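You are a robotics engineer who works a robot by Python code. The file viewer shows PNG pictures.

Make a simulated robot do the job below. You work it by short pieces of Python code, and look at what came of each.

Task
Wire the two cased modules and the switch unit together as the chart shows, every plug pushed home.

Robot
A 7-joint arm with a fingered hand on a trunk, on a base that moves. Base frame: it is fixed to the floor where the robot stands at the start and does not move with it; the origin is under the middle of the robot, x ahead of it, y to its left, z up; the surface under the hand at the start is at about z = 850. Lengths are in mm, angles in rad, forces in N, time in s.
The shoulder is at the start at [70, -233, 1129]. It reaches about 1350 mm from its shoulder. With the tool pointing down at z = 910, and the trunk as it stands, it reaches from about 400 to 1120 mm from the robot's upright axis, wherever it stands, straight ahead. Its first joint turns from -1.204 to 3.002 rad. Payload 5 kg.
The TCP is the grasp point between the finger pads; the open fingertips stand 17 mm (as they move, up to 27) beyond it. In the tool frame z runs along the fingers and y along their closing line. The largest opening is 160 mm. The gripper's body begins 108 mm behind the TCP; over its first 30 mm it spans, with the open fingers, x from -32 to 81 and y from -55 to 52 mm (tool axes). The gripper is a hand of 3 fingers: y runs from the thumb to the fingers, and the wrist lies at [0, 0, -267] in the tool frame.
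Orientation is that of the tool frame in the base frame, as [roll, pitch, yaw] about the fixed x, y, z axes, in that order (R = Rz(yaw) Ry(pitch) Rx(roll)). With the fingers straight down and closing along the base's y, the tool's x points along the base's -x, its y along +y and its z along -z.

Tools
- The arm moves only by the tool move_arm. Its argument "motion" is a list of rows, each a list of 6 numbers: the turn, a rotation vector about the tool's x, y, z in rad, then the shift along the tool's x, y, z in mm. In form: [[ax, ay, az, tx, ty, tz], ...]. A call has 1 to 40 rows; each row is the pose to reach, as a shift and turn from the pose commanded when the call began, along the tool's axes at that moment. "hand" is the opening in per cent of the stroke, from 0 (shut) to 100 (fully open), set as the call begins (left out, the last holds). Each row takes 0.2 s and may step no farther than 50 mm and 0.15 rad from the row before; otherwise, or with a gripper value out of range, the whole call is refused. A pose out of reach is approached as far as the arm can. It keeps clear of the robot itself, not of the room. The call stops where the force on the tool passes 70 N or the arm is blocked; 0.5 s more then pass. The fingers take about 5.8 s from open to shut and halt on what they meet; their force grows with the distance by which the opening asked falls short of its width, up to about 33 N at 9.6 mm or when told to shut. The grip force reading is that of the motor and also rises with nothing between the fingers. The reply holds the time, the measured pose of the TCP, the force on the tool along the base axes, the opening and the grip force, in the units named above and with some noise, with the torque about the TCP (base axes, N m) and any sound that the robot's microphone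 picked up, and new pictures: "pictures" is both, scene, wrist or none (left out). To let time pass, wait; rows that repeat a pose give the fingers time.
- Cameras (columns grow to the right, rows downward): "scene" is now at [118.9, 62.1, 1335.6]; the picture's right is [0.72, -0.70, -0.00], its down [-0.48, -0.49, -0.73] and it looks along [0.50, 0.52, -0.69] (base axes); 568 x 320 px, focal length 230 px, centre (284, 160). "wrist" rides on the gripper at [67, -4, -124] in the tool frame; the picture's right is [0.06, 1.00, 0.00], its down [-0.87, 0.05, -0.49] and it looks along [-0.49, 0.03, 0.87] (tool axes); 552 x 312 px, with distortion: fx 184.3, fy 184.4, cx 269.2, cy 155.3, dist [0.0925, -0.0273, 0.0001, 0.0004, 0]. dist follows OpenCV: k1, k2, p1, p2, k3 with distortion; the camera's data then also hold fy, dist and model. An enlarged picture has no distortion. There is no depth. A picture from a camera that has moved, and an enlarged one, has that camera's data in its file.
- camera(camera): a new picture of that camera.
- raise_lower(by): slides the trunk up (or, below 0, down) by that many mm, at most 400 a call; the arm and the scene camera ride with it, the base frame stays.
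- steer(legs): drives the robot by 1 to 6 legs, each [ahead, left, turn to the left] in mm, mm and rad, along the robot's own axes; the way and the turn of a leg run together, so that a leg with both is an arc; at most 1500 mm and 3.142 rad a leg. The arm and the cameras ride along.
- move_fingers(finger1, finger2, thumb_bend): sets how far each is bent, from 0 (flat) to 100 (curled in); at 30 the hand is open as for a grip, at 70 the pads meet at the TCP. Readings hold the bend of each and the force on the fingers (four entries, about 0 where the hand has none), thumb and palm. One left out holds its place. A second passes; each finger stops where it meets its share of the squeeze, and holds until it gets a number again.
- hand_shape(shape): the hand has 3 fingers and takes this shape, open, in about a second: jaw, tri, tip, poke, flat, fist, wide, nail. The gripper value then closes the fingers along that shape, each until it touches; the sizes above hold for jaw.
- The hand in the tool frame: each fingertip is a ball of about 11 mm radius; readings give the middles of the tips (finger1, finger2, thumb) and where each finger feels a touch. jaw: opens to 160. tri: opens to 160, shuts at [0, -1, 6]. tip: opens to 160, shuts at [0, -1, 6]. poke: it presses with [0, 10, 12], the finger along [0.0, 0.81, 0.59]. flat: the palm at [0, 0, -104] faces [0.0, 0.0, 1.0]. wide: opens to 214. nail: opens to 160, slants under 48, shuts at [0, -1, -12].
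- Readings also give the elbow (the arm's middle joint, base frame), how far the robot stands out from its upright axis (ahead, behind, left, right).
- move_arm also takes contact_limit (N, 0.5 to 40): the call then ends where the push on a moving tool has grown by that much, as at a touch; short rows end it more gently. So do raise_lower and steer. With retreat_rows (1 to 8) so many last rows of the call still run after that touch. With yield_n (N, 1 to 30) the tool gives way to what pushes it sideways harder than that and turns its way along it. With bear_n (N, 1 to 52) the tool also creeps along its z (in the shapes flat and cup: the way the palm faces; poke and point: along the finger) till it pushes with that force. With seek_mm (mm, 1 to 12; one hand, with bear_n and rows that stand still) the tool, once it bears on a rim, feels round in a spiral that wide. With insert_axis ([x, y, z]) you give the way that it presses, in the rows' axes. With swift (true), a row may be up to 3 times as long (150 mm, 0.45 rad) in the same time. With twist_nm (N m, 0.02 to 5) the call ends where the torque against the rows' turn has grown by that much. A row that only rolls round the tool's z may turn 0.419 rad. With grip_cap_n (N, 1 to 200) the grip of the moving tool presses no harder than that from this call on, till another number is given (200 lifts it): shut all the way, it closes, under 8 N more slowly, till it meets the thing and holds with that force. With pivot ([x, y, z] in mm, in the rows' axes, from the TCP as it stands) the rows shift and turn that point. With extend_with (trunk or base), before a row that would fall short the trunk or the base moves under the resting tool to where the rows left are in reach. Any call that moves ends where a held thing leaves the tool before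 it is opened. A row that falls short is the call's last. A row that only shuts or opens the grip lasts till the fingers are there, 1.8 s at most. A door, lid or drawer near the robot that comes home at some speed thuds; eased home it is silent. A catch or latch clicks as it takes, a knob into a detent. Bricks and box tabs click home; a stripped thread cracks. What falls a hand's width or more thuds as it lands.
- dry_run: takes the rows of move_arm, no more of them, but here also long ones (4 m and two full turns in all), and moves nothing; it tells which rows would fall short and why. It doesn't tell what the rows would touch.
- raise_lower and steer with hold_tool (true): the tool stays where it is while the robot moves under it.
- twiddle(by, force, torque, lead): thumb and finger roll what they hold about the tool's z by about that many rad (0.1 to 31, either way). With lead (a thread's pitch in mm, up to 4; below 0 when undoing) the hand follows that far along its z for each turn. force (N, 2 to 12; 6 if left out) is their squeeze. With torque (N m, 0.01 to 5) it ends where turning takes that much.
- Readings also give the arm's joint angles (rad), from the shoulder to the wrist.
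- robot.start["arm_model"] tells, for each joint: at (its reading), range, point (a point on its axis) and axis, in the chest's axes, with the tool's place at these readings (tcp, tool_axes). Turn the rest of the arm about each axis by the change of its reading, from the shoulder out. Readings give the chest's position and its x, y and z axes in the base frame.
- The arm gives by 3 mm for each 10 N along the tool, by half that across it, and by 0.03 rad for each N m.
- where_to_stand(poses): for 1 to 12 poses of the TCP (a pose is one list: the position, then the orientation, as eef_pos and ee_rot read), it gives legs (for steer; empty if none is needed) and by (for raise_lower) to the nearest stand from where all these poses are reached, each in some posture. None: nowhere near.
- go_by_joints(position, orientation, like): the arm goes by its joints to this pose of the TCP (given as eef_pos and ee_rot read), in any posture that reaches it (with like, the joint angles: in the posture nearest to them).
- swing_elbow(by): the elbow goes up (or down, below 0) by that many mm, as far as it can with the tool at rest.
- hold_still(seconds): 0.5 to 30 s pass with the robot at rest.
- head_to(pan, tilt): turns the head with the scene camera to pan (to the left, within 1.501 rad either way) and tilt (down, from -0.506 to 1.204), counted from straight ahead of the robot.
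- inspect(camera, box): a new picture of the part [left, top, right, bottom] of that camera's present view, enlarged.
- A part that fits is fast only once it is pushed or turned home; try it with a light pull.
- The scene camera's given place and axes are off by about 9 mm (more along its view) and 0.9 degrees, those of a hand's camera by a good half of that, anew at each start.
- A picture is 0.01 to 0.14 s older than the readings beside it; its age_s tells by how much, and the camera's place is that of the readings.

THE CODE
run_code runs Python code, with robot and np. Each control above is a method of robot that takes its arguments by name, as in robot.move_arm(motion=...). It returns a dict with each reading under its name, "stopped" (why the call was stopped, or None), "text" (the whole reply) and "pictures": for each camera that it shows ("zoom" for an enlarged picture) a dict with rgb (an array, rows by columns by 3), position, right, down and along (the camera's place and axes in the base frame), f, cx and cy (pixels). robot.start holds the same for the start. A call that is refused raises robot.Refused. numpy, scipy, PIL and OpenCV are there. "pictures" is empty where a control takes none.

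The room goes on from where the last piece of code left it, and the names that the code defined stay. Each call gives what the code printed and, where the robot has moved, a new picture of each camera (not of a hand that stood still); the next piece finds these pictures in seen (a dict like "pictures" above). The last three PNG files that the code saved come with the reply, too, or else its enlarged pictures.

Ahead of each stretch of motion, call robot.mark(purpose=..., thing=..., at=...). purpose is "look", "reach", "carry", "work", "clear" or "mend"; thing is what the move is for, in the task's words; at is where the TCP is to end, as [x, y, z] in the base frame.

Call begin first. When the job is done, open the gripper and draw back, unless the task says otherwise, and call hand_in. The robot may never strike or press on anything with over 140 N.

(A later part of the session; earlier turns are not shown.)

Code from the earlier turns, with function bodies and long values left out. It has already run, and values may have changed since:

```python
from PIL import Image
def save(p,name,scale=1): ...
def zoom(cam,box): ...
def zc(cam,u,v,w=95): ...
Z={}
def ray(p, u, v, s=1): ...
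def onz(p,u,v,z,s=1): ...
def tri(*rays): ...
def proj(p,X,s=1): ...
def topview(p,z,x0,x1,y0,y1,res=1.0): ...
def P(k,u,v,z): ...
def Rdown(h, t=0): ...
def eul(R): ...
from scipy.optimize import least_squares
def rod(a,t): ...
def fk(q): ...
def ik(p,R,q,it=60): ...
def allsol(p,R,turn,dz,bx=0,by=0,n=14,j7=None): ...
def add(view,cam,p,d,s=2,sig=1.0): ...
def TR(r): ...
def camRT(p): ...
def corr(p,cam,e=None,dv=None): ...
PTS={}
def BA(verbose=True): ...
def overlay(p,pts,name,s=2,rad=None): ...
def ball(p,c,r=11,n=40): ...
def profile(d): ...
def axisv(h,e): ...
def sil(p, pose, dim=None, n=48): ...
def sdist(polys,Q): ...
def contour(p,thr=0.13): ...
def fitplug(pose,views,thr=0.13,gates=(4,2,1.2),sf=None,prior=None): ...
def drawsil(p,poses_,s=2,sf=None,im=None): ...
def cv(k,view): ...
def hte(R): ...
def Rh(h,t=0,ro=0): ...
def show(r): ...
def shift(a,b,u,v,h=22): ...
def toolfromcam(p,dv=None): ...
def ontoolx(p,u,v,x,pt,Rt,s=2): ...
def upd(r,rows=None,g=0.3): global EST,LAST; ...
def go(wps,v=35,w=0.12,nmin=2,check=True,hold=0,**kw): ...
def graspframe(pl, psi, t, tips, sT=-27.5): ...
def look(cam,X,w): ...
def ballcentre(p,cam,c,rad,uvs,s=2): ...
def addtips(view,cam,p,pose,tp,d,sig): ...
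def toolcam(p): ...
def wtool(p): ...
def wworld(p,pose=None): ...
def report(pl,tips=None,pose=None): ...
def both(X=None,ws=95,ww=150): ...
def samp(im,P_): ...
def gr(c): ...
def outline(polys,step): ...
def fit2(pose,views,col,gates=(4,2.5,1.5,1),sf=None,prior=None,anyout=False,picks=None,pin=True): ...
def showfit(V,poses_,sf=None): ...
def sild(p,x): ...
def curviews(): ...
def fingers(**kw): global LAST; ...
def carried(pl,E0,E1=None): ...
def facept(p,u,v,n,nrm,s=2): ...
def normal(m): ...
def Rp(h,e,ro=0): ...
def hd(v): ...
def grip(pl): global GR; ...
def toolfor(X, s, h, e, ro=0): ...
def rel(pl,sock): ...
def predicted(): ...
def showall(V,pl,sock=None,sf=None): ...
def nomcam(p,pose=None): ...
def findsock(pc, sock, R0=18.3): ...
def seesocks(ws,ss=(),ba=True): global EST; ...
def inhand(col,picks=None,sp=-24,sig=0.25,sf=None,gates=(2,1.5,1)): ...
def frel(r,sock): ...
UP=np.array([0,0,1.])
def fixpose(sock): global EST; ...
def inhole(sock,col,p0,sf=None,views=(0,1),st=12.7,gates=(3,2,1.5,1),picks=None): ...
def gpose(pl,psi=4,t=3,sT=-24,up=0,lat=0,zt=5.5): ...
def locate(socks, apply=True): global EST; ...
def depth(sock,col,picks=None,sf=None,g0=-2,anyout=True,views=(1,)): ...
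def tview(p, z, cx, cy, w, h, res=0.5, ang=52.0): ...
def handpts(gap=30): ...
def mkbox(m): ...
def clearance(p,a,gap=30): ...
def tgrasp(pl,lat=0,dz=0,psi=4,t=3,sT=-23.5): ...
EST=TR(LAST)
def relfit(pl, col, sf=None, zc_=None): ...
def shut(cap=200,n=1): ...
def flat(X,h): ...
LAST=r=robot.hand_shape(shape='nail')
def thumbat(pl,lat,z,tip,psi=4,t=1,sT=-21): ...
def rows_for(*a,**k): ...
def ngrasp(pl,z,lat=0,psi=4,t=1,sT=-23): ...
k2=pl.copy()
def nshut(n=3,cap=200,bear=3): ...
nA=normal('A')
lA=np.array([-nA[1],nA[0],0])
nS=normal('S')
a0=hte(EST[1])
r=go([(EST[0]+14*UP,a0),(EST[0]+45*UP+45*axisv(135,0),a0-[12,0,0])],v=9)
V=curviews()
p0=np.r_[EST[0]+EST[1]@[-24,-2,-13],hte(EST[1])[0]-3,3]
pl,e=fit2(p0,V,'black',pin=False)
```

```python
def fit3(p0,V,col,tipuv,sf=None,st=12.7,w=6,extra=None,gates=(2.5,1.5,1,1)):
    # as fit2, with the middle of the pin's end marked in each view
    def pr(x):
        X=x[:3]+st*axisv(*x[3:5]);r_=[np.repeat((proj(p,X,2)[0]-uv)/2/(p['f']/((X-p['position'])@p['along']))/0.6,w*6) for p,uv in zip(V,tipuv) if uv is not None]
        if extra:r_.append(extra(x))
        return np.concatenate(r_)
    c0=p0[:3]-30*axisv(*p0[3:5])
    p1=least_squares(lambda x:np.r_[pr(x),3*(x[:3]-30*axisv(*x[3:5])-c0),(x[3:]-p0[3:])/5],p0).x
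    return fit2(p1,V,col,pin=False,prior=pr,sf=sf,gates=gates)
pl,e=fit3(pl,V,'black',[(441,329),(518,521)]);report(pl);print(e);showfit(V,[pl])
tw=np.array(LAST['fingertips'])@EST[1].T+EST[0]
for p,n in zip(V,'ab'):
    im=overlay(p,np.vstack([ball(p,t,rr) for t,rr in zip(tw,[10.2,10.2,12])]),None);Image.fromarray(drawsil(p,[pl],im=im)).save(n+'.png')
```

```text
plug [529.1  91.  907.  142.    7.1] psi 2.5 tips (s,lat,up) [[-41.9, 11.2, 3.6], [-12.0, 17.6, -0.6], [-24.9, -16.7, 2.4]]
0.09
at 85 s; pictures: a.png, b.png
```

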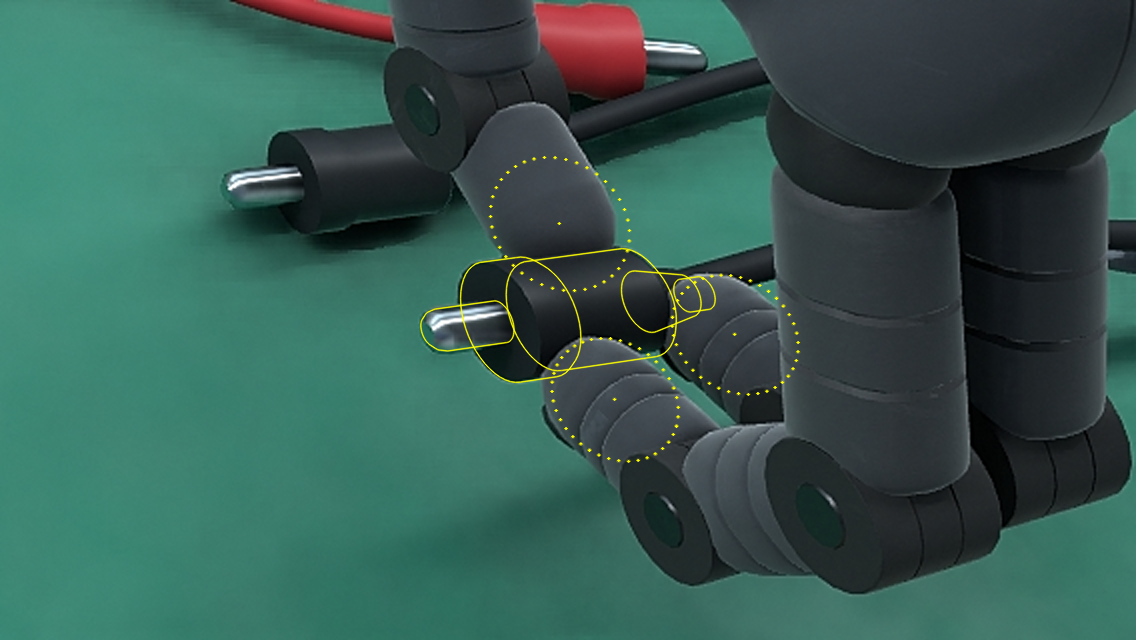

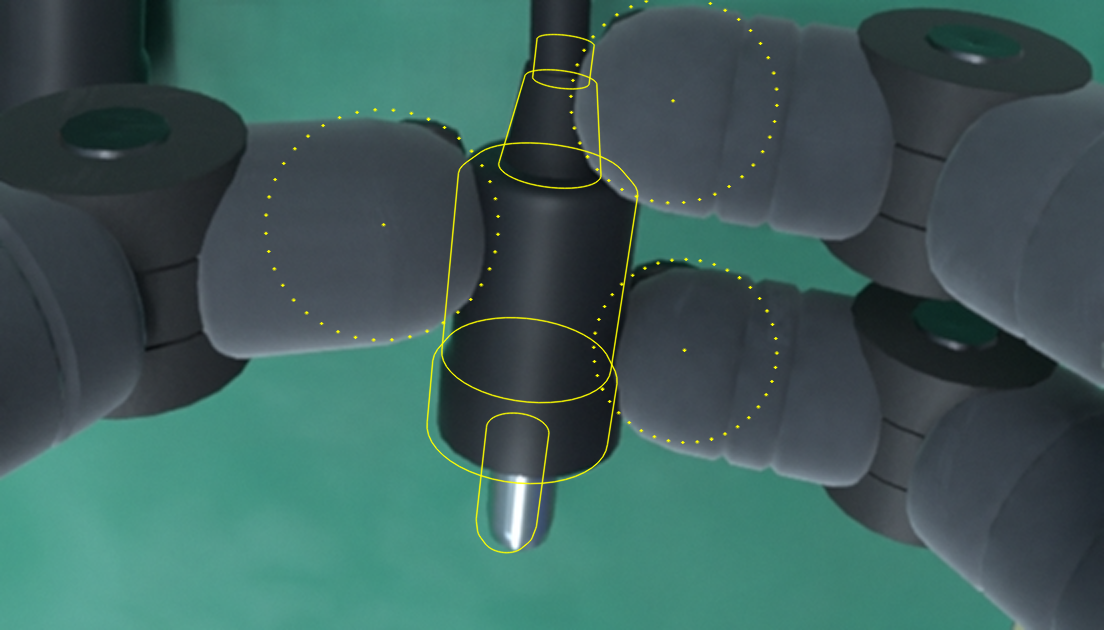

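```python
def fit4(p0,V,col,tipuv=(None,None),sf=None,st=12.7,gates=(2.5,1.5,1,0.8),so=1.0,picks=None,anyout=False):
    sf0=sf or sil;n=len(p0);V[0]['free']=True
    off=lambda p,x:np.r_[x[:3]+x[n:],x[3:n]] if p.get('free') else x[:n]
    sfo=lambda p,x:sf0(p,off(p,x))
    def pr(x):
        r_=[np.repeat(x[n:]/so/3,20)]
        for p,uv in zip(V,tipuv):
            if uv is not None:
                y=off(p,x);X=y[:3]+st*axisv(*y[3:5]);r_.append(np.repeat((proj(p,X,2)[0]-uv)/2/(p['f']/((X-p['position'])@p['along']))/0.6,20))
        return np.concatenate(r_)
    x0=np.r_[p0,0,0,0]
    if any(u is not None for u in tipuv):
        c0=p0[:3]-30*axisv(*p0[3:5])
        x0=least_squares(lambda x:np.r_[pr(x),3*(x[:3]-30*axisv(*x[3:5])-c0),(x[3:n]-p0[3:])/5],x0).x
    x,e=fit2(x0,V,col,pin=False,prior=pr,sf=sfo,gates=gates,picks=picks,anyout=anyout);print('scene offset',x[n:],e)
    showfit(V,[x],sfo);report(x[:n]);return x[:n]
pl=fit4(np.r_[528.3,90,906.5,144,6],V,'black',[(441,329),(522,520)])
def handpts(gap=20):
    g=(gap-35)/2;S=[]
    def chain(x,c):
        for a,b in zip(c[:-1],c[1:]):
            for t in np.linspace(0,1,6):q=np.array(a)*(1-t)+np.array(b)*t;S.append([x,q[0],q[1],q[2]])
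    for x in(-15,15):chain(x,[(27.5+g,-12,10),(51+.9*g,-24,11),(67+.5*g,-62,12),(32,-112,12.5)])
    chain(0,[(-29.3-g,-13,12),(-53-.9*g,-22,14),(-70-.5*g,-60,17),(-35,-112,17)])
    for x in(-15,15):
        for y in(-35,0,32):
            for z in(-124,-147):S.append([x,y,z,20])
    S.append([70,-4,-132,20])
    for z in(-180,-210,-240):S.append([0,0,z,42])
    S.append([0,0,-267,55])
    return np.array(S,float)
grip(pl)
print('module top',facept(cv('A2','s1'),135,243,'AD',nA),facept(cv('A2','s1'),142,215,'AD',nA))
for e_ in (0,2,4):
    w=toolfor(PTS['A-'],0,hd(nA),e_);print(e_,w,clearance(*w,gap=15))
```

```text
scene offset [0.5 1.8 0.4] 0.04
plug [528.5  89.8 906.7 144.    8.2] psi 0.5 tips (s,lat,up) [[-41.1, 11.3, 4.6], [-11.0, 16.6, -0.1], [-25.1, -17.2, 3.2]]
module top [268.4 526.7 991.7] [271.4 526.  998.4]
0 (array([431.8, 455.7, 895.5]), array([75.8, -7.8,  0.3])) {'A': (np.float64(-12.1), [-15.0, 44.0, -92.0]), 'S': (np.float64(49.7), [-15.0, -35.0, -124.0])}
2 (array([431.9, 456.1, 894.6]), array([75.8, -5.8,  0.2])) {'A': (np.float64(-9.3), [-15.0, 44.0, -92.0]), 'S': (np.float64(51.8), [0.0, -65.0, -60.0])}
4 (array([432. , 456.4, 893.7]), array([75.8, -3.8,  0.2])) {'A': (np.float64(-6.7), [-15.0, 38.0, -102.0]), 'S': (np.float64(53.4), [0.0, -65.0, -60.0])}
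at 85 s; pictures: a.png, b.png
```

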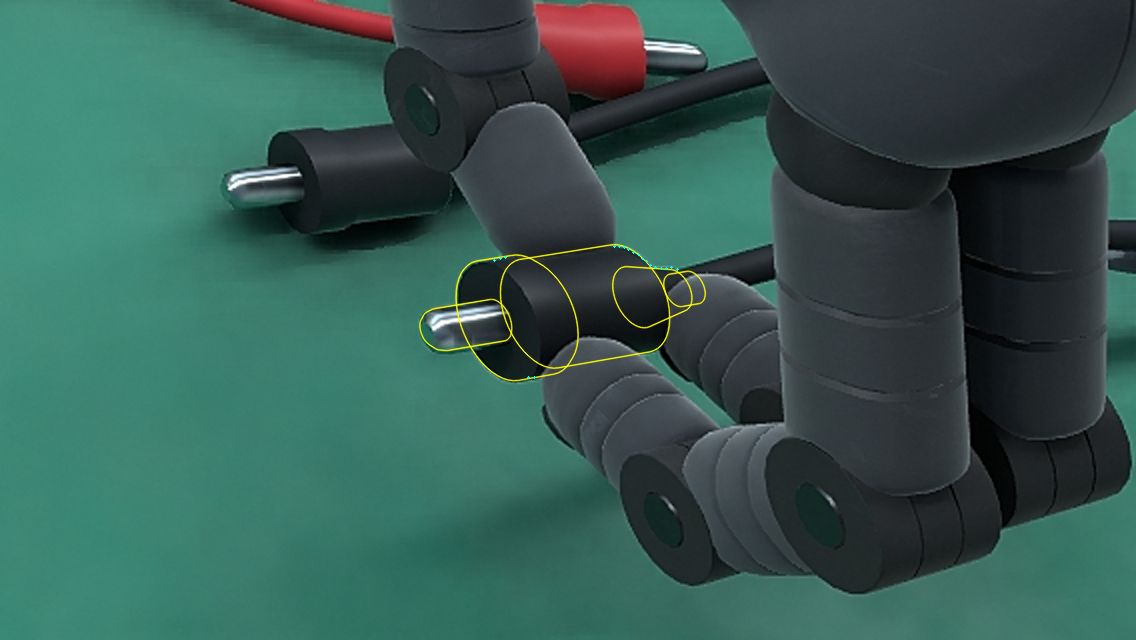

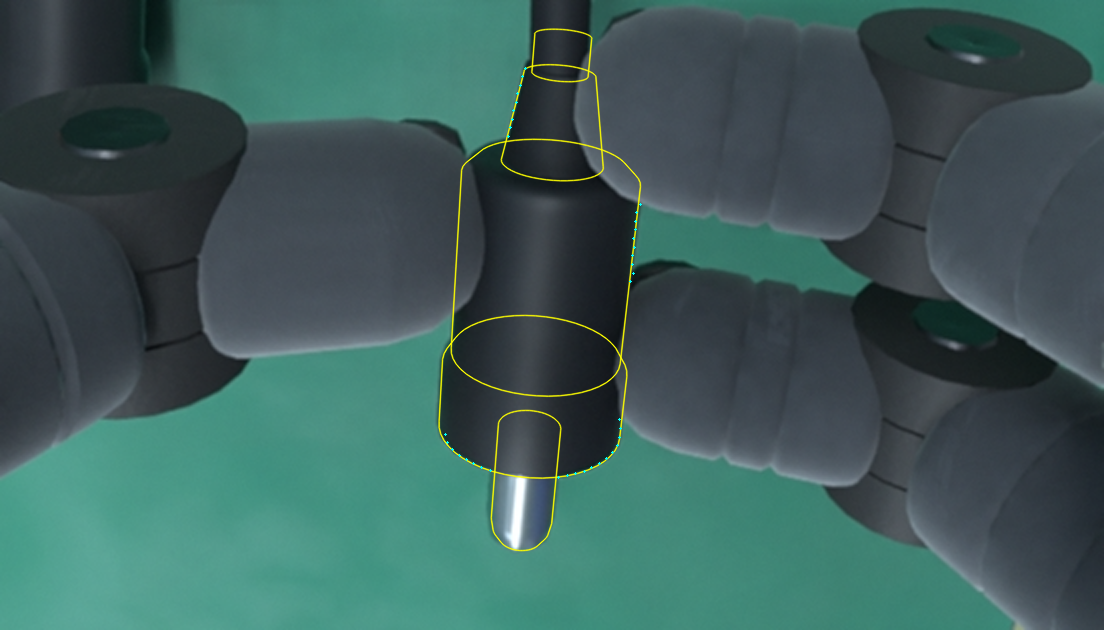

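```python
wp=toolfor(PTS['A-']-18*nA,12.7,hd(nA),3);print(wp,clearance(*wp,gap=15))
r=go([(np.array([455,205,905.]),[118,0,0]),(wp[0]-70*nA+3*UP,wp[1]+[6,1,0]),wp],v=24,w=0.1)
both(PTS['A-']-32*nA,95,170);V=curviews()
seesocks(['A-','AD'],['AD','S+','BD'])
```

```text
(array([424.1, 426.6, 893.5]), array([75.8, -4.8,  0.2])) {'A': (np.float64(19.5), [-15.0, -35.0, -124.0])}
time_s: 89.7 | eef_pos: [423.1, 426.4, 894.2] | force: [0.2, -0.1, -0.2] | ft_torque: [0.02, -0.03, 0.01] | finger_gap: 10.2 | grasp_force: 32.6 | bend: [74.0, 72.0, 57.0] | finger forces: [12.3, 14.9, 0.0, 0.0, 28.3, 0.0] | fingertips: [[15.6, 10.8, -12.3], [-14.9, 15.9, -11.7], [-0.2, -17.8, -13.2]] | touch: [[14.7, 4.4, -10.1], [-15.5, 9.5, -12.7], [-0.8, -10.5, -11.5]] | joint angles: [2.124, 0.016, -1.902, 1.897, -1.126, 0.494, 1.03] | joints allow a turn about the tool's z of: [1.92, -4.189] | hte [76.3 -4.5  0.5] | stopped None
wrist A- [-0.1 -1.4] 18.24 85
wrist AD [-1.  -0.3] 18.37 12
scene AD [-0.1  0.3] 18.04 91
scene S+ [0.1 0.1] 18.04 89
scene BD [0.3 0.4] 18.02 80
{'A-': [-0.2, -0.6, 0.1], 'AD': [-0.1, -0.8, 0.1]} dv [ 0.   0.4 -0.1 -0.1  0.  -0. ] [713.  359.1 905.4]
at 90 s; pictures: scene, wrist, a.png, b.png
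```

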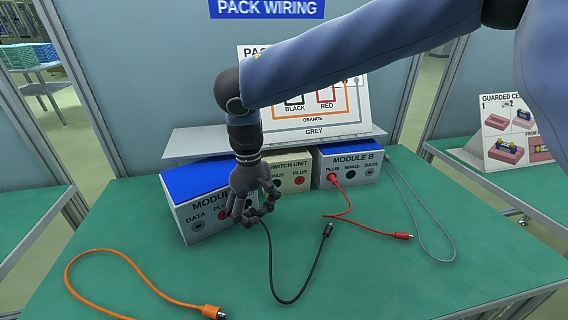

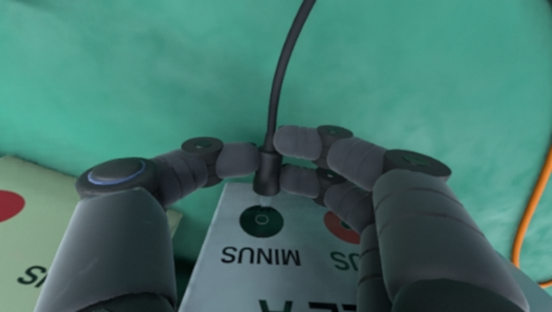

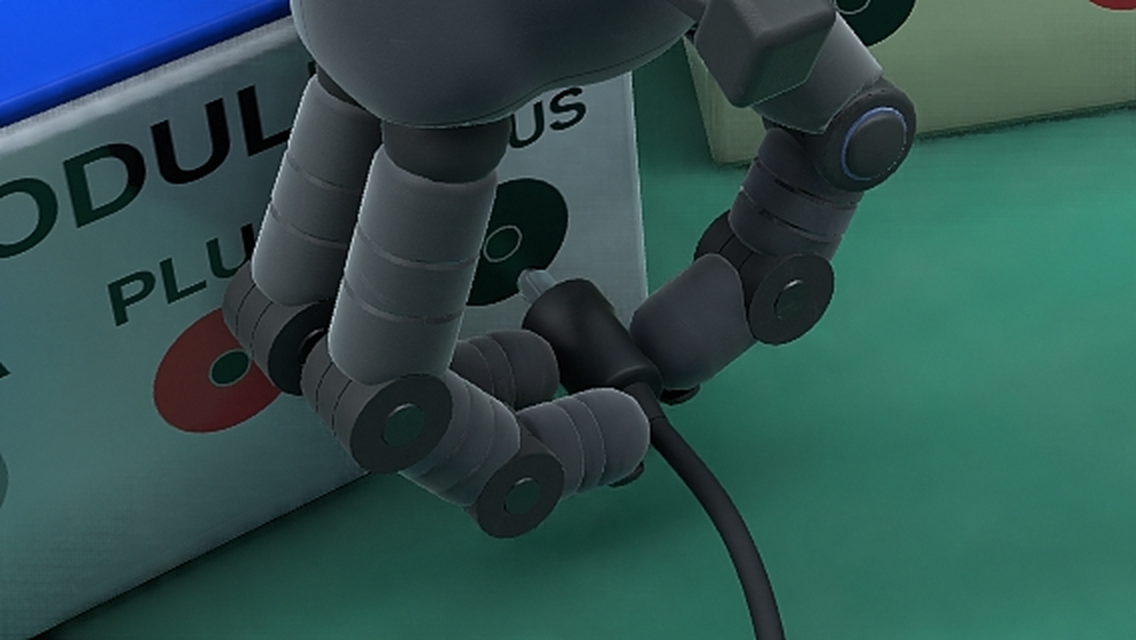

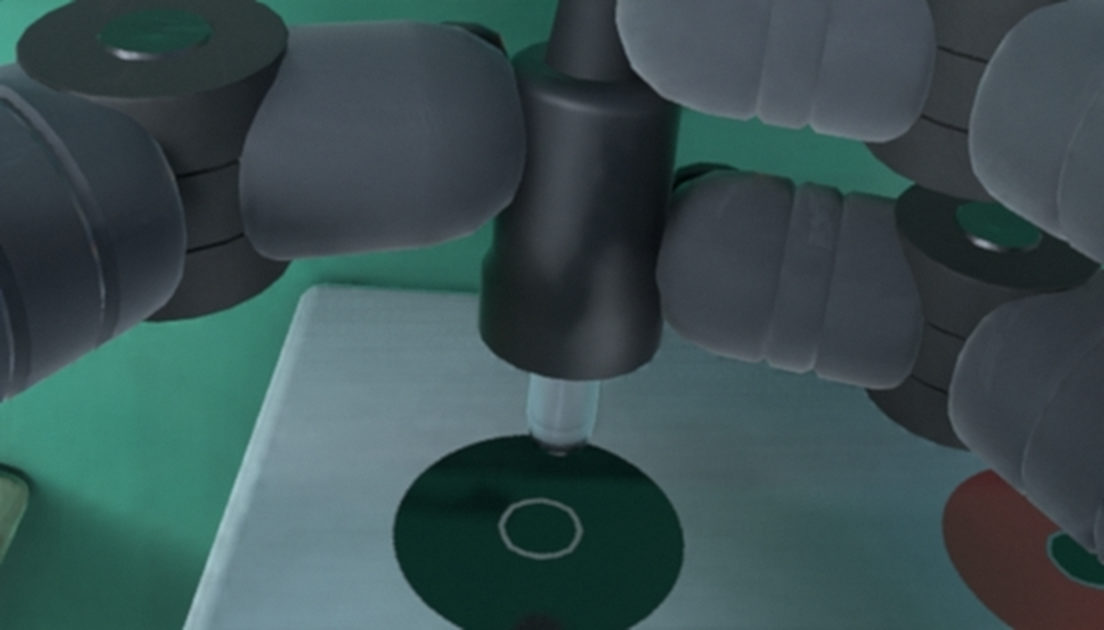

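```python
BOX={m:mkbox(m) for m in 'ASB'}
def frame(sock):
    n=normal(sock[0]);return np.stack([n,[-n[1],n[0],0],UP],1)
def tiprel(sock,tipuv,sockuv):
    V=curviews();T,e1=tri(*[ray(p,*uv,2) for p,uv in zip(V,tipuv)]);S,e2=tri(*[ray(p,*uv,2) for p,uv in zip(V,sockuv)])
    print('tip rel (in,left,up)',(T-S)@frame(sock),e1,e2,'socket off',(S-PTS[sock])@frame(sock));return T-S
dv=tiprel('A-',[(535,287),(561,426)],[(502,243),(541,528)])
pl=predicted()[:5];rel(pl,'A-');showall(curviews(),pl,'A-')
```

```text
tip rel (in,left,up) [-17.7   1.1   0.7] [0.3, 0.3] [0.5, 0.5] socket off [ 1.7 -1.  -2.1]
tip centre (in,left,up) [-17.5   0.4   0.2] collar [-30.2   0.3  -0.5] yaw 0.1 elev 3.1
at 90 s; pictures: a.png, b.png
```

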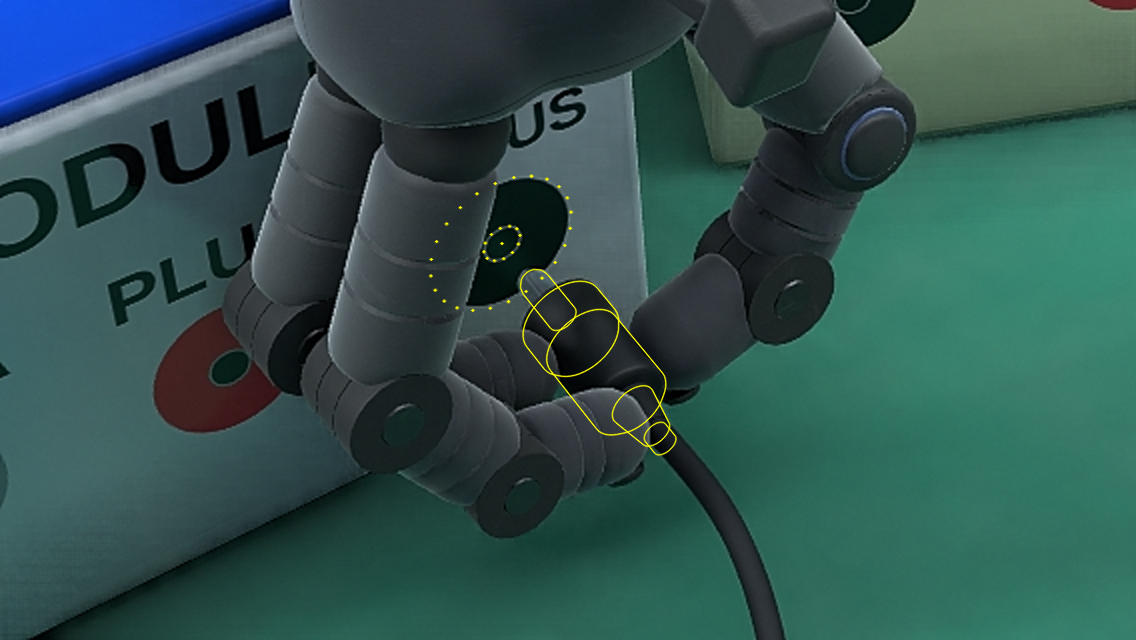

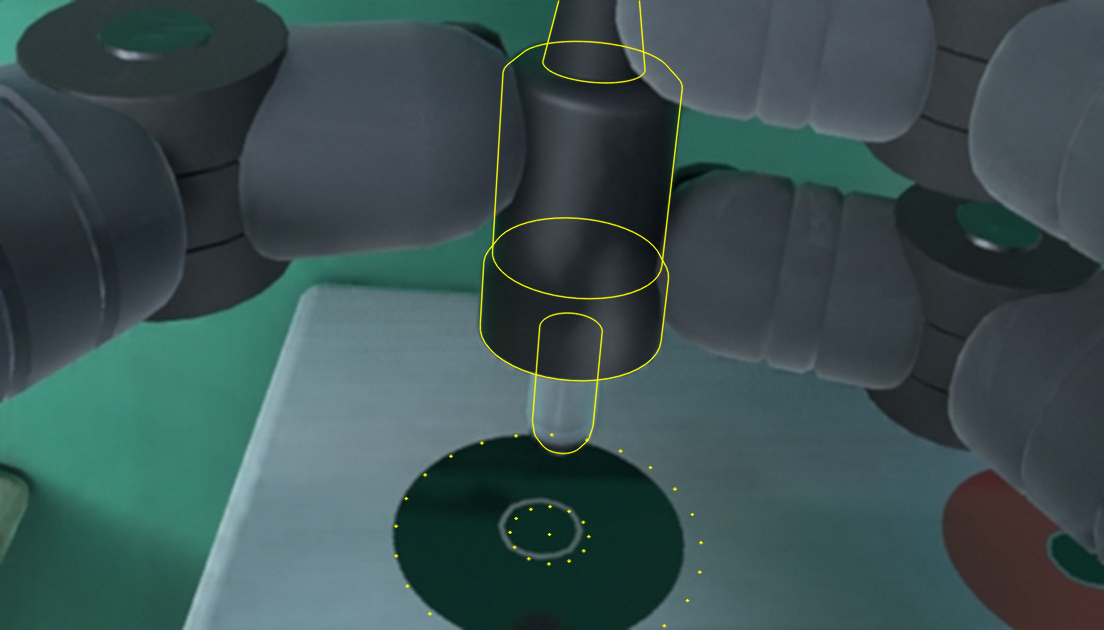

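```python
robot.mark(purpose='work',thing='push the black plug into module A MINUS',at=(EST[0]+23*nA).tolist())
a=hte(EST[1]);c=EST[0]-1.2*lA-0.9*UP
r=go([(c+9*nA,a),(c+22.8*nA,a)],v=3,contact_limit=8,hold=1);frel(r,'A-')
both(PTS['A-']-20*nA,95,170);V=curviews()
```

```text
time_s: 92.3 | eef_pos: [428.8, 446.8, 893.1] | force: [-2.2, -4.5, -0.5] | ft_torque: [0.05, -0.06, 0.02] | finger_gap: 9.6 | grasp_force: 33.5 | bend: [74.0, 72.0, 57.0] | finger forces: [12.4, 15.0, 0.1, 0.1, 27.7, 0.0] | fingertips: [[15.6, 10.8, -12.3], [-14.9, 15.9, -11.7], [-0.2, -17.8, -13.2]] | touch: [[13.5, 3.4, -9.9], [-14.6, 7.9, -11.8], [-0.7, -9.9, -11.4]] | joint angles: [2.117, -0.014, -1.911, 1.838, -1.138, 0.508, 1.005] | joints allow a turn about the tool's z of: [2.094, -4.014] | hte [75.9 -4.8  0.3] | stopped None
force (in,left,up) [-4.9  1.  -0.5] torque x1000 [-45.4 -63.6  20. ]
at 92 s; pictures: scene, wrist, a.png, b.png
```

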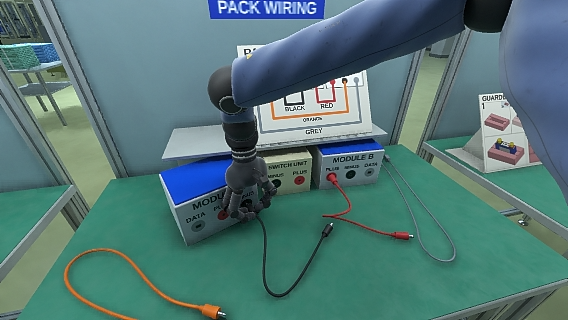

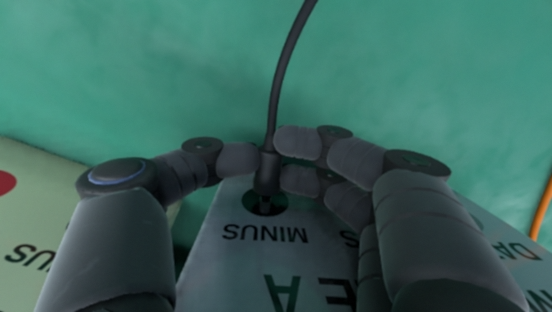

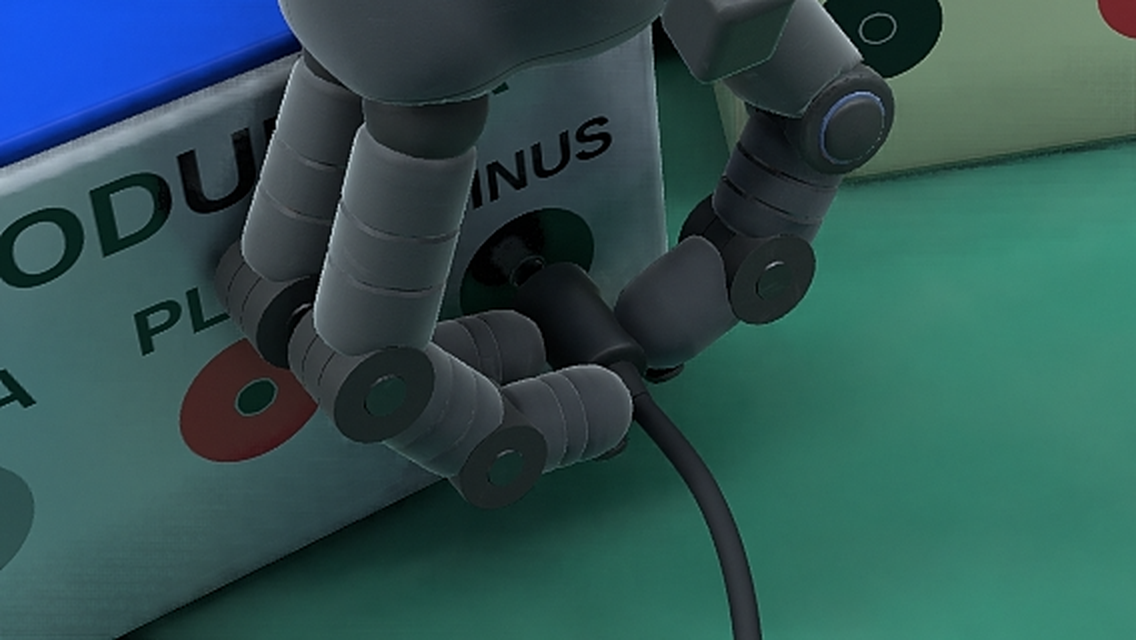

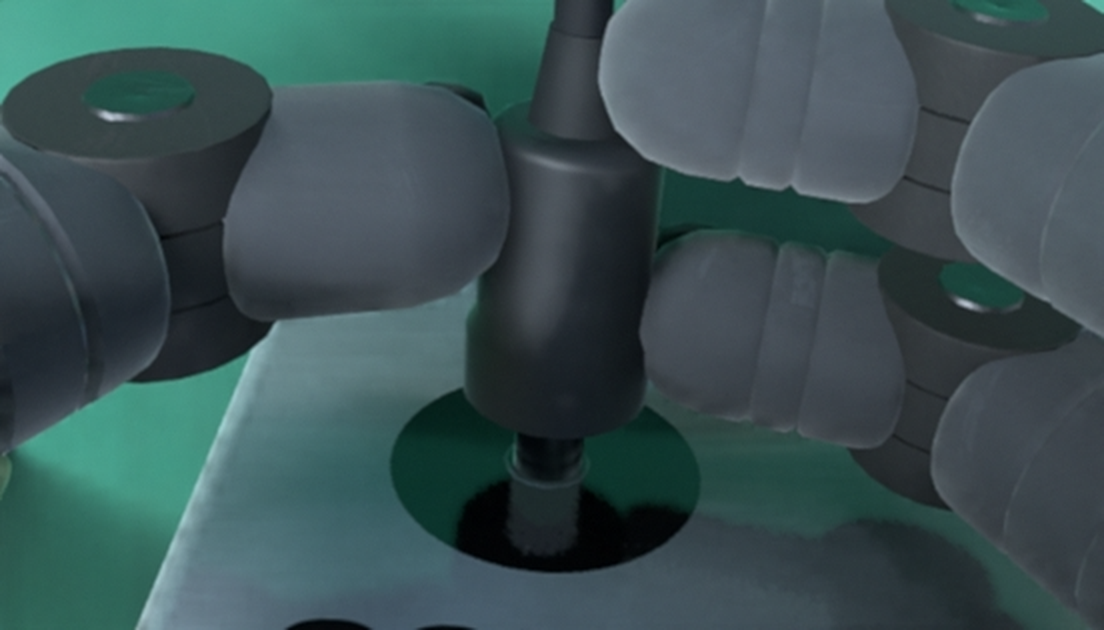

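```python
Ec=EST;locate(['A-']);rel(predicted(),'A-');print(clearance(EST[0],hte(EST[1]),15));EST=Ec
r=go([(EST[0]+3.5*nA,hte(EST[1]))],v=3,contact_limit=12);frel(r,'A-')
Ec=EST;locate(['A-']);pl=predicted()[:5];rel(pl,'A-');print(clearance(EST[0],hte(EST[1]),15));Etrue=EST;EST=Ec;print((Ec[0]-Etrue[0])@frame('A-'))
```

```text
A- [-0.7  1.7] 17.77 71
tool minus reading [ 0.4 -0.2 -0.1 -0.   0.1 -0.1] cost 0.1
tip centre (in,left,up) [ 3.4  0.2 -0.5] collar [-9.3  0.2 -1.2] yaw 0.0 elev 3.0
{'A': (np.float64(0.6), [-15.0, 38.0, -102.0]), 'S': (np.float64(59.3), [-15.0, -35.0, -124.0])}
time_s: 93.4 | eef_pos: [430.5, 449.7, 893.0] | force: [-2.6, -7.2, -1.5] | ft_torque: [0.35, -0.07, 0.14] | finger_gap: 9.5 | grasp_force: 33.0 | bend: [74.0, 72.0, 57.0] | finger forces: [12.6, 18.6, 0.1, 0.0, 27.4, 0.0] | fingertips: [[15.6, 10.8, -12.3], [-14.9, 15.9, -11.7], [-0.2, -17.8, -13.2]] | touch: [[13.9, 4.6, -10.0], [-15.2, 8.9, -11.7], [-0.8, -10.6, -12.4]] | joint angles: [2.117, -0.014, -1.911, 1.836, -1.134, 0.499, 0.998] | joints allow a turn about the tool's z of: [2.094, -4.014] | hte [76.4 -4.3  0.2] | stopped None
force (in,left,up) [-7.6  0.7 -1.5] torque x1000 [  20.8 -356.3  140. ]
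   A- [-0.5  0.8] 17.91 68
tool minus reading [-0.   0.3  0.2  0.  -0.   0. ] cost 0.1
tip centre (in,left,up) [ 6.8  0.2 -0. ] collar [-5.9  0.1 -0.8] yaw 0.6 elev 3.5
{'A': (np.float64(-1.6), [-15.0, 38.0, -102.0]), 'S': (np.float64(57.5), [-15.0, -35.0, -124.0])}
[ 0.9 -0.2 -0.3]
at 93 s; pictures: scene, wrist, 311_zoom.png, 315_zoom.png
```

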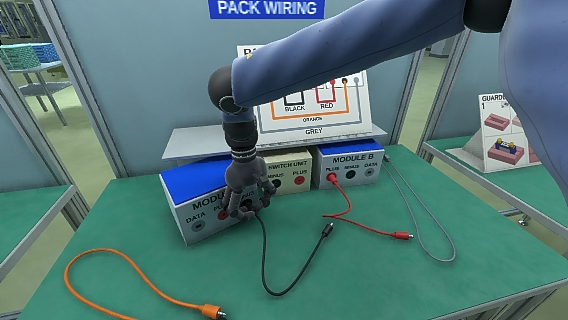

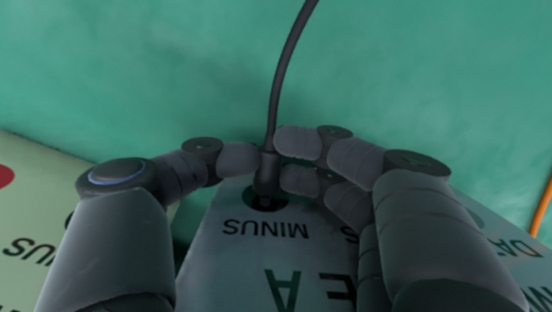

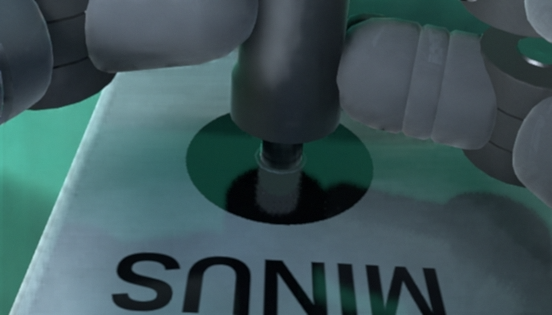

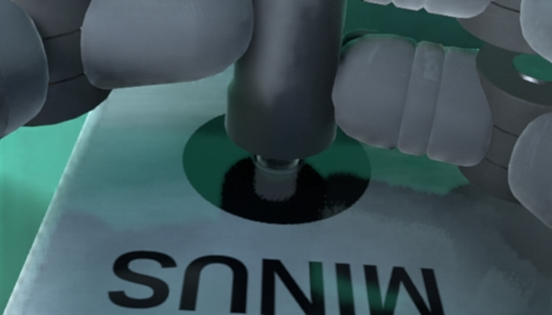

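```python
pl[3]=hd(nA);pl[4]=3
wp=gpose(pl,3.5,4,-23.5,0,zt=-12.5)
rows=[[0]*6]+rows_for([wp],v=3,w=0.07,start=EST)
r=upd(robot.move_arm(motion=rows,hand=17),rows)
r=shut();frel(r,'A-')
both(PTS['A-']-20*nA,95,170)
Ec=EST;locate(['A-']);pl=depth('A-','black',g0=-6);report(pl);showall(curviews(),pl,'A-');grip(pl);EST=Ec
print(clearance(*toolfor(PTS['A-'],0,hd(nA),1),gap=15))
```

```text
time_s: 95.9 | eef_pos: [431.4, 453.7, 891.3] | force: [0.1, -0.1, 0.5] | ft_torque: [0.0, -0.01, 0.01] | finger_gap: 27.7 | grasp_force: 0.2 | bend: [68.0, 68.0, 54.0] | finger forces: [0.0, 0.0, 0.0, 0.1, 0.0, 0.0] | fingertips: [[15.5, 25.4, -10.2], [-15.2, 24.1, -11.6], [0.1, -26.5, -12.8]] | joint angles: [2.108, 0.065, -1.883, 1.962, -1.051, 0.288, 1.033] | joints allow a turn about the tool's z of: [1.92, -4.189] | hte [78.9  6.9 -0.2] | stopped None
time_s: 97.4 | eef_pos: [431.3, 453.6, 890.9] | force: [-1.1, -1.3, 0.3] | mean force: [-0.52, -0.22, 0.18] | ft_torque: [0.03, -0.01, -0.01] | finger_gap: 12.0 | grasp_force: 26.3 | bend: [73.0, 72.0, 57.0] | finger forces: [9.4, 11.4, 0.0, 0.1, 21.1, 0.0] | fingertips: [[14.9, 13.8, -11.9], [-15.1, 17.1, -12.0], [-0.5, -17.9, -14.2]] | touch: [[11.2, 6.3, -12.3], [-15.0, 8.2, -11.6], [-0.9, -10.3, -13.7]] | joint angles: [2.108, 0.065, -1.883, 1.962, -1.051, 0.288, 1.033] | joints allow a turn about the tool's z of: [1.92, -4.189] | hte [78.9  6.9 -0.2] | stopped None
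force (in,left,up) [-0.3  0.4  0.2] torque x1000 [ -2.1 -31.6 -10. ]
   A- [ 0.  -1.4] 18.21 65
tool minus reading [ 0.1  0.7  0.7  0.1 -0.   0. ] cost 0.5
tip centre (in,left,up) [ 6.2 -0.1  0.6] collar [-6.4  0.1 -0.6] yaw -1.2 elev 5.4
plug [437.4 475.1 904.8  74.2   5.4] psi 4.7 tips (s,lat,up) [[-39.1, 12.5, 0.5], [-9.5, 18.2, 1.4], [-21.2, -17.9, 3.1]]
{'A': (np.float64(-0.4), [-15.0, 18.0, -12.0]), 'S': (np.float64(51.4), [0.0, -65.0, -60.0])}
at 97 s; pictures: scene, wrist, a.png, b.png
```

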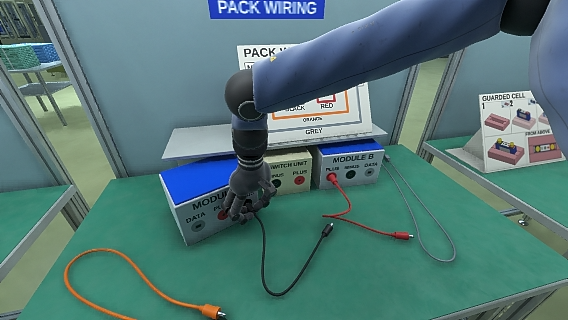

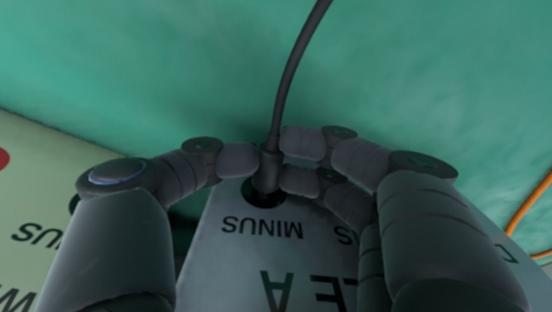

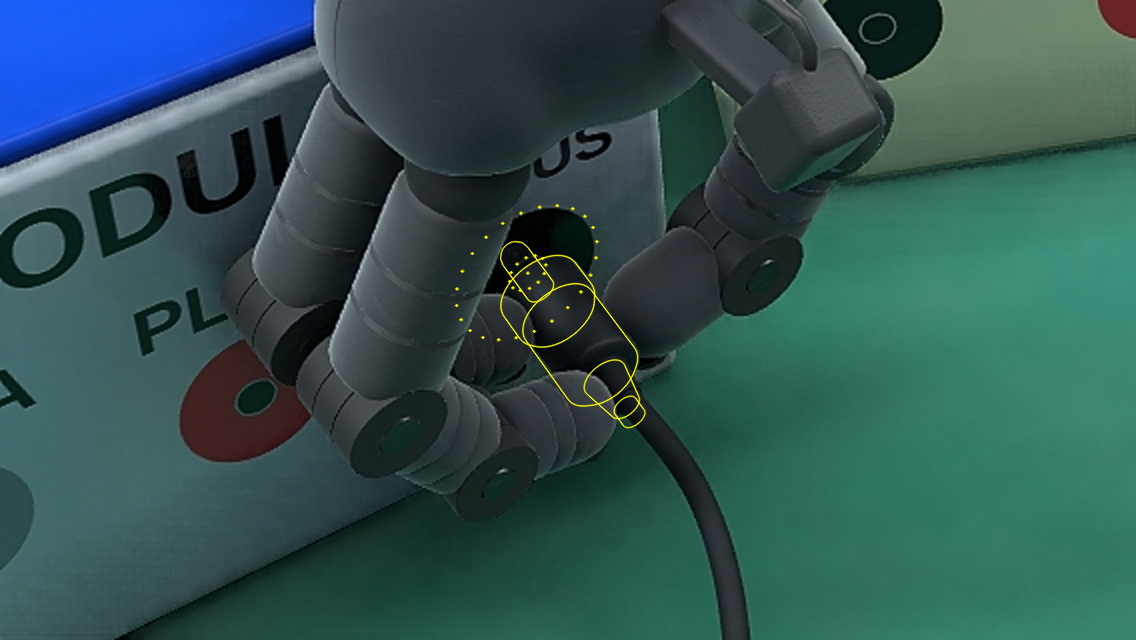

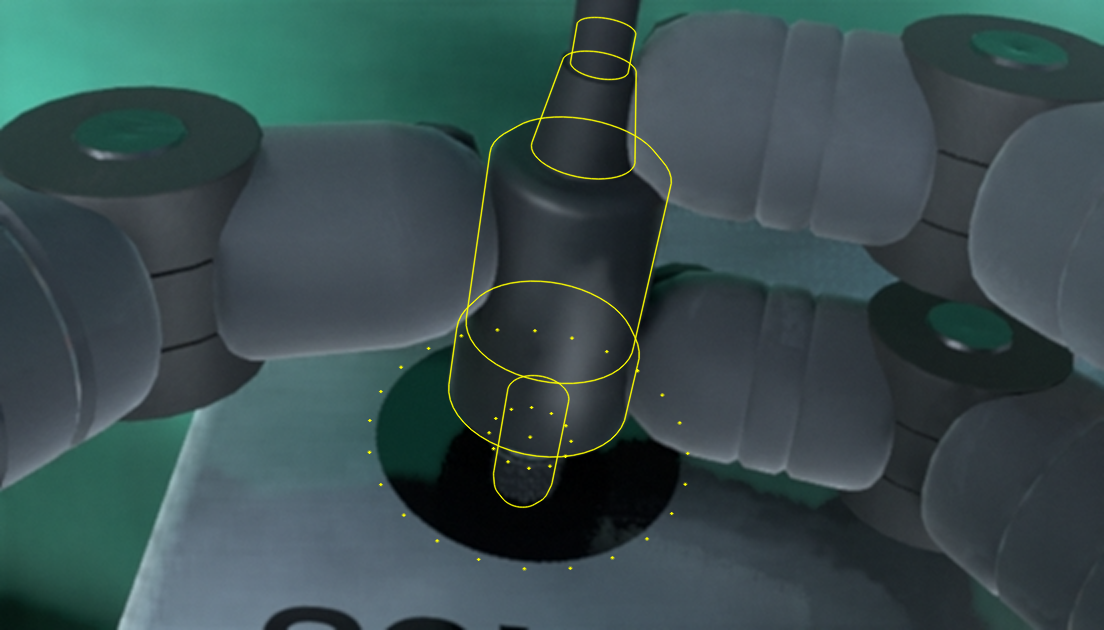

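```python
r=go([toolfor(PTS['A-']-3*nA,0,hd(nA)-0.3,2.3),toolfor(PTS['A-']+6*nA,0,hd(nA)-0.3,2.3)],v=2,w=0.05,contact_limit=34,hold=1);frel(r,'A-')
both(PTS['A-']-20*nA,95,170)
Ec=EST;locate(['A-']);rel(predicted(),'A-');pl=depth('A-','black',g0=-0.5);showall(curviews(),pl,'A-');EST=Ec
seesocks([],['AD'],ba=False)
```

```text
!! off by [-1.5 -5.2  0.7]
time_s: 99.8 | eef_pos: [433.3, 460.3, 894.1] | force: [-4.4, -20.1, 0.6] | ft_torque: [0.31, -0.06, 0.16] | finger_gap: 10.5 | grasp_force: 33.1 | bend: [73.0, 72.0, 58.0] | finger forces: [15.4, 24.6, 0.0, 0.0, 31.5, 0.0] | fingertips: [[14.9, 13.8, -11.9], [-14.9, 16.1, -12.3], [-0.5, -17.9, -14.2]] | touch: [[12.2, 7.3, -12.2], [-16.8, 11.0, -9.9], [-1.0, -9.6, -13.0]] | joint angles: [2.108, 0.031, -1.89, 1.902, -1.077, 0.354, 0.984] | joints allow a turn about the tool's z of: [2.094, -4.189] | heard: snap | hte [79.9  3.6 -0.1] | stopped None
force (in,left,up) [-20.6  -0.8   0.6] torque x1000 [  20.4 -315.1  160. ]
   A- [ 0.3 -0.1] 18.11 51
tool minus reading [ 0.3 -0.   0.   0.   0.  -0.1] cost 0.0
tip centre (in,left,up) [13.4 -0.   1.1] collar [0.7 0.  0.7] yaw -0.2 elev 2.1
tip centre (in,left,up) [13.4  0.   0.1] collar [ 0.7  0.  -0.1] yaw -0.2 elev 0.8
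scene AD [-0.1  0.1] 18.02 91
at 100 s; pictures: scene, wrist, a.png, b.png
```

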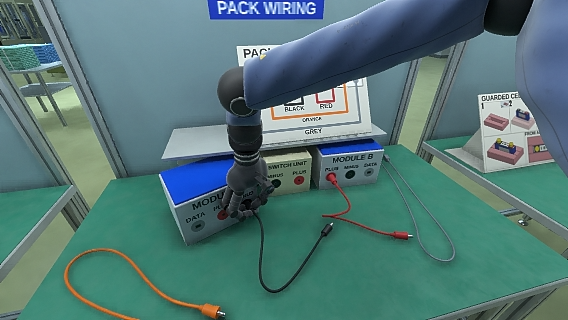

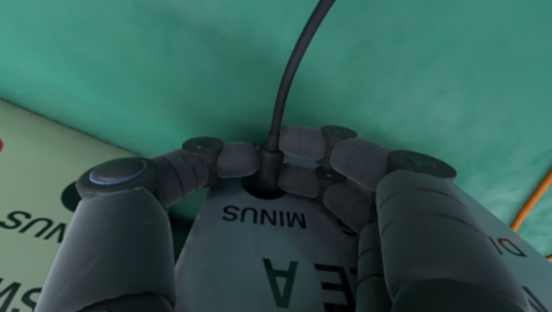

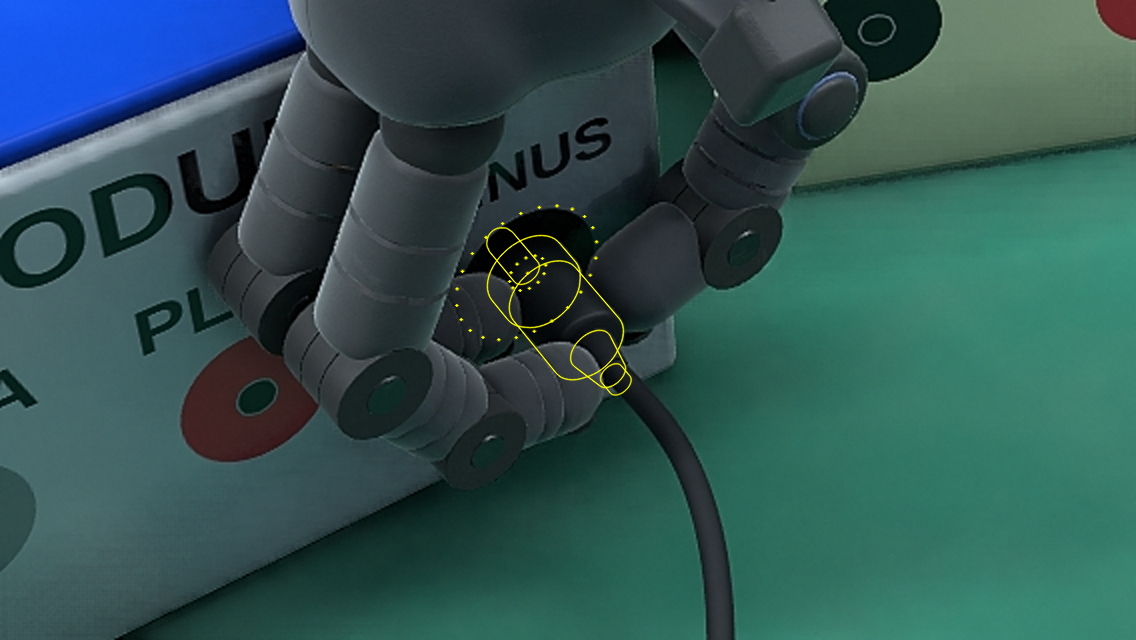

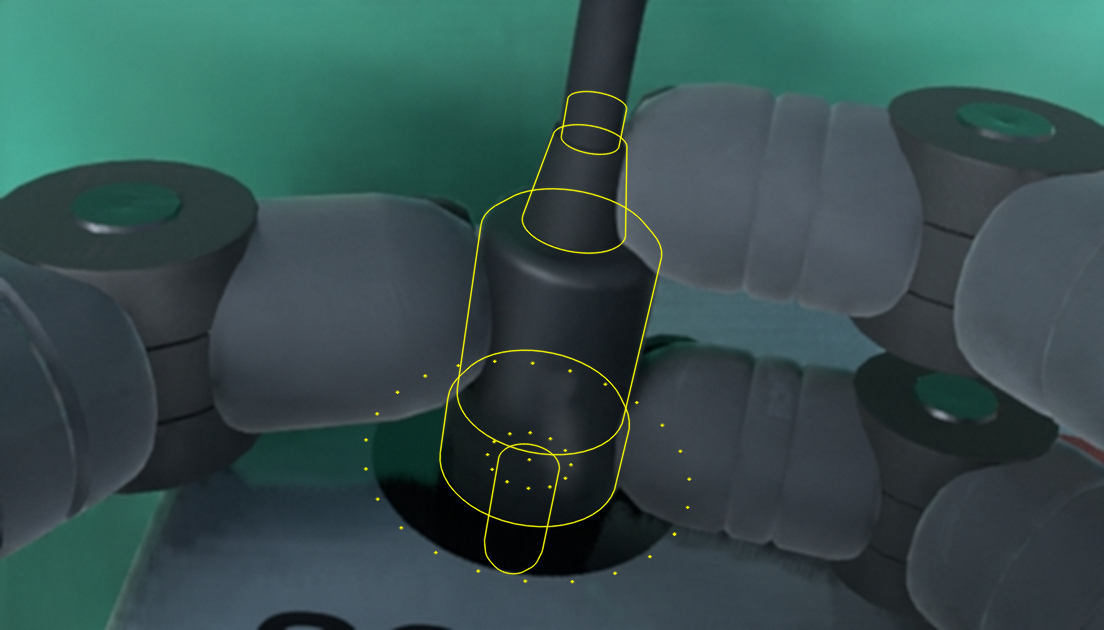

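```python
def pull(sock,d,thing):
    global EST
    n=normal(sock[0]);EST=TR(LAST);robot.mark(purpose='work',thing='light pull on '+thing,at=EST[0].tolist())
    rows=rows_for([(EST[0]-d*n,hte(EST[1]))],v=3.5,start=EST)
    r=upd(robot.move_arm(motion=rows));frel(r,sock);return r
r=pull('A-',7.8,'the black plug in module A MINUS')
locate(['A-']);rel(predicted(),'A-');EST=TR(LAST)
Z['k1']=zc('scene',326,235,95);p=corr(Z['k1'],'scene')
X=onz(corr(seen['scene'],'scene'),328,229,861)
pl,e=fit2(np.r_[X+16*axisv(15,0),15,0],[p],'black',gates=(8,6,4,2.5,1.5,1),pin=False,prior=lambda x:np.repeat([(x[2]-16*np.sin(np.radians(x[4]))-861)/1,x[4]/10],40));print(pl,e);showfit([p],[pl]);save(p,'b.png',2)
```

```text
time_s: 100.8 | eef_pos: [433.2, 459.8, 894.4] | force: [0.6, 4.7, -3.0] | ft_torque: [-0.07, -0.01, 0.08] | finger_gap: 10.4 | grasp_force: 32.2 | bend: [73.0, 72.0, 58.0] | finger forces: [12.8, 19.7, 0.1, 0.0, 29.7, 0.0] | fingertips: [[14.9, 13.8, -11.9], [-14.9, 16.1, -12.3], [-0.5, -17.9, -14.2]] | touch: [[12.6, 6.6, -11.5], [-16.0, 9.7, -10.3], [-1.6, -9.8, -11.9]] | joint angles: [2.11, 0.037, -1.887, 1.911, -1.077, 0.353, 0.988] | joints allow a turn about the tool's z of: [2.094, -4.189] | hte [79.8  3.7 -0.1] | stopped None
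force (in,left,up) [ 4.7  0.6 -3. ] torque x1000 [-27.4  65.2  80. ]
   A- [ 0.2 -0.1] 18.19 50
tool minus reading [ 0.2  0.   0.   0.   0.  -0. ] cost 0.0
tip centre (in,left,up) [12.9 -0.1  1.5] collar [0.2 0.  1. ] yaw -0.3 elev 2.2
[554.5 268.7 861.7  -0.2   2.4] 0.06
at 101 s; pictures: scene, wrist, a.png, b.png
```

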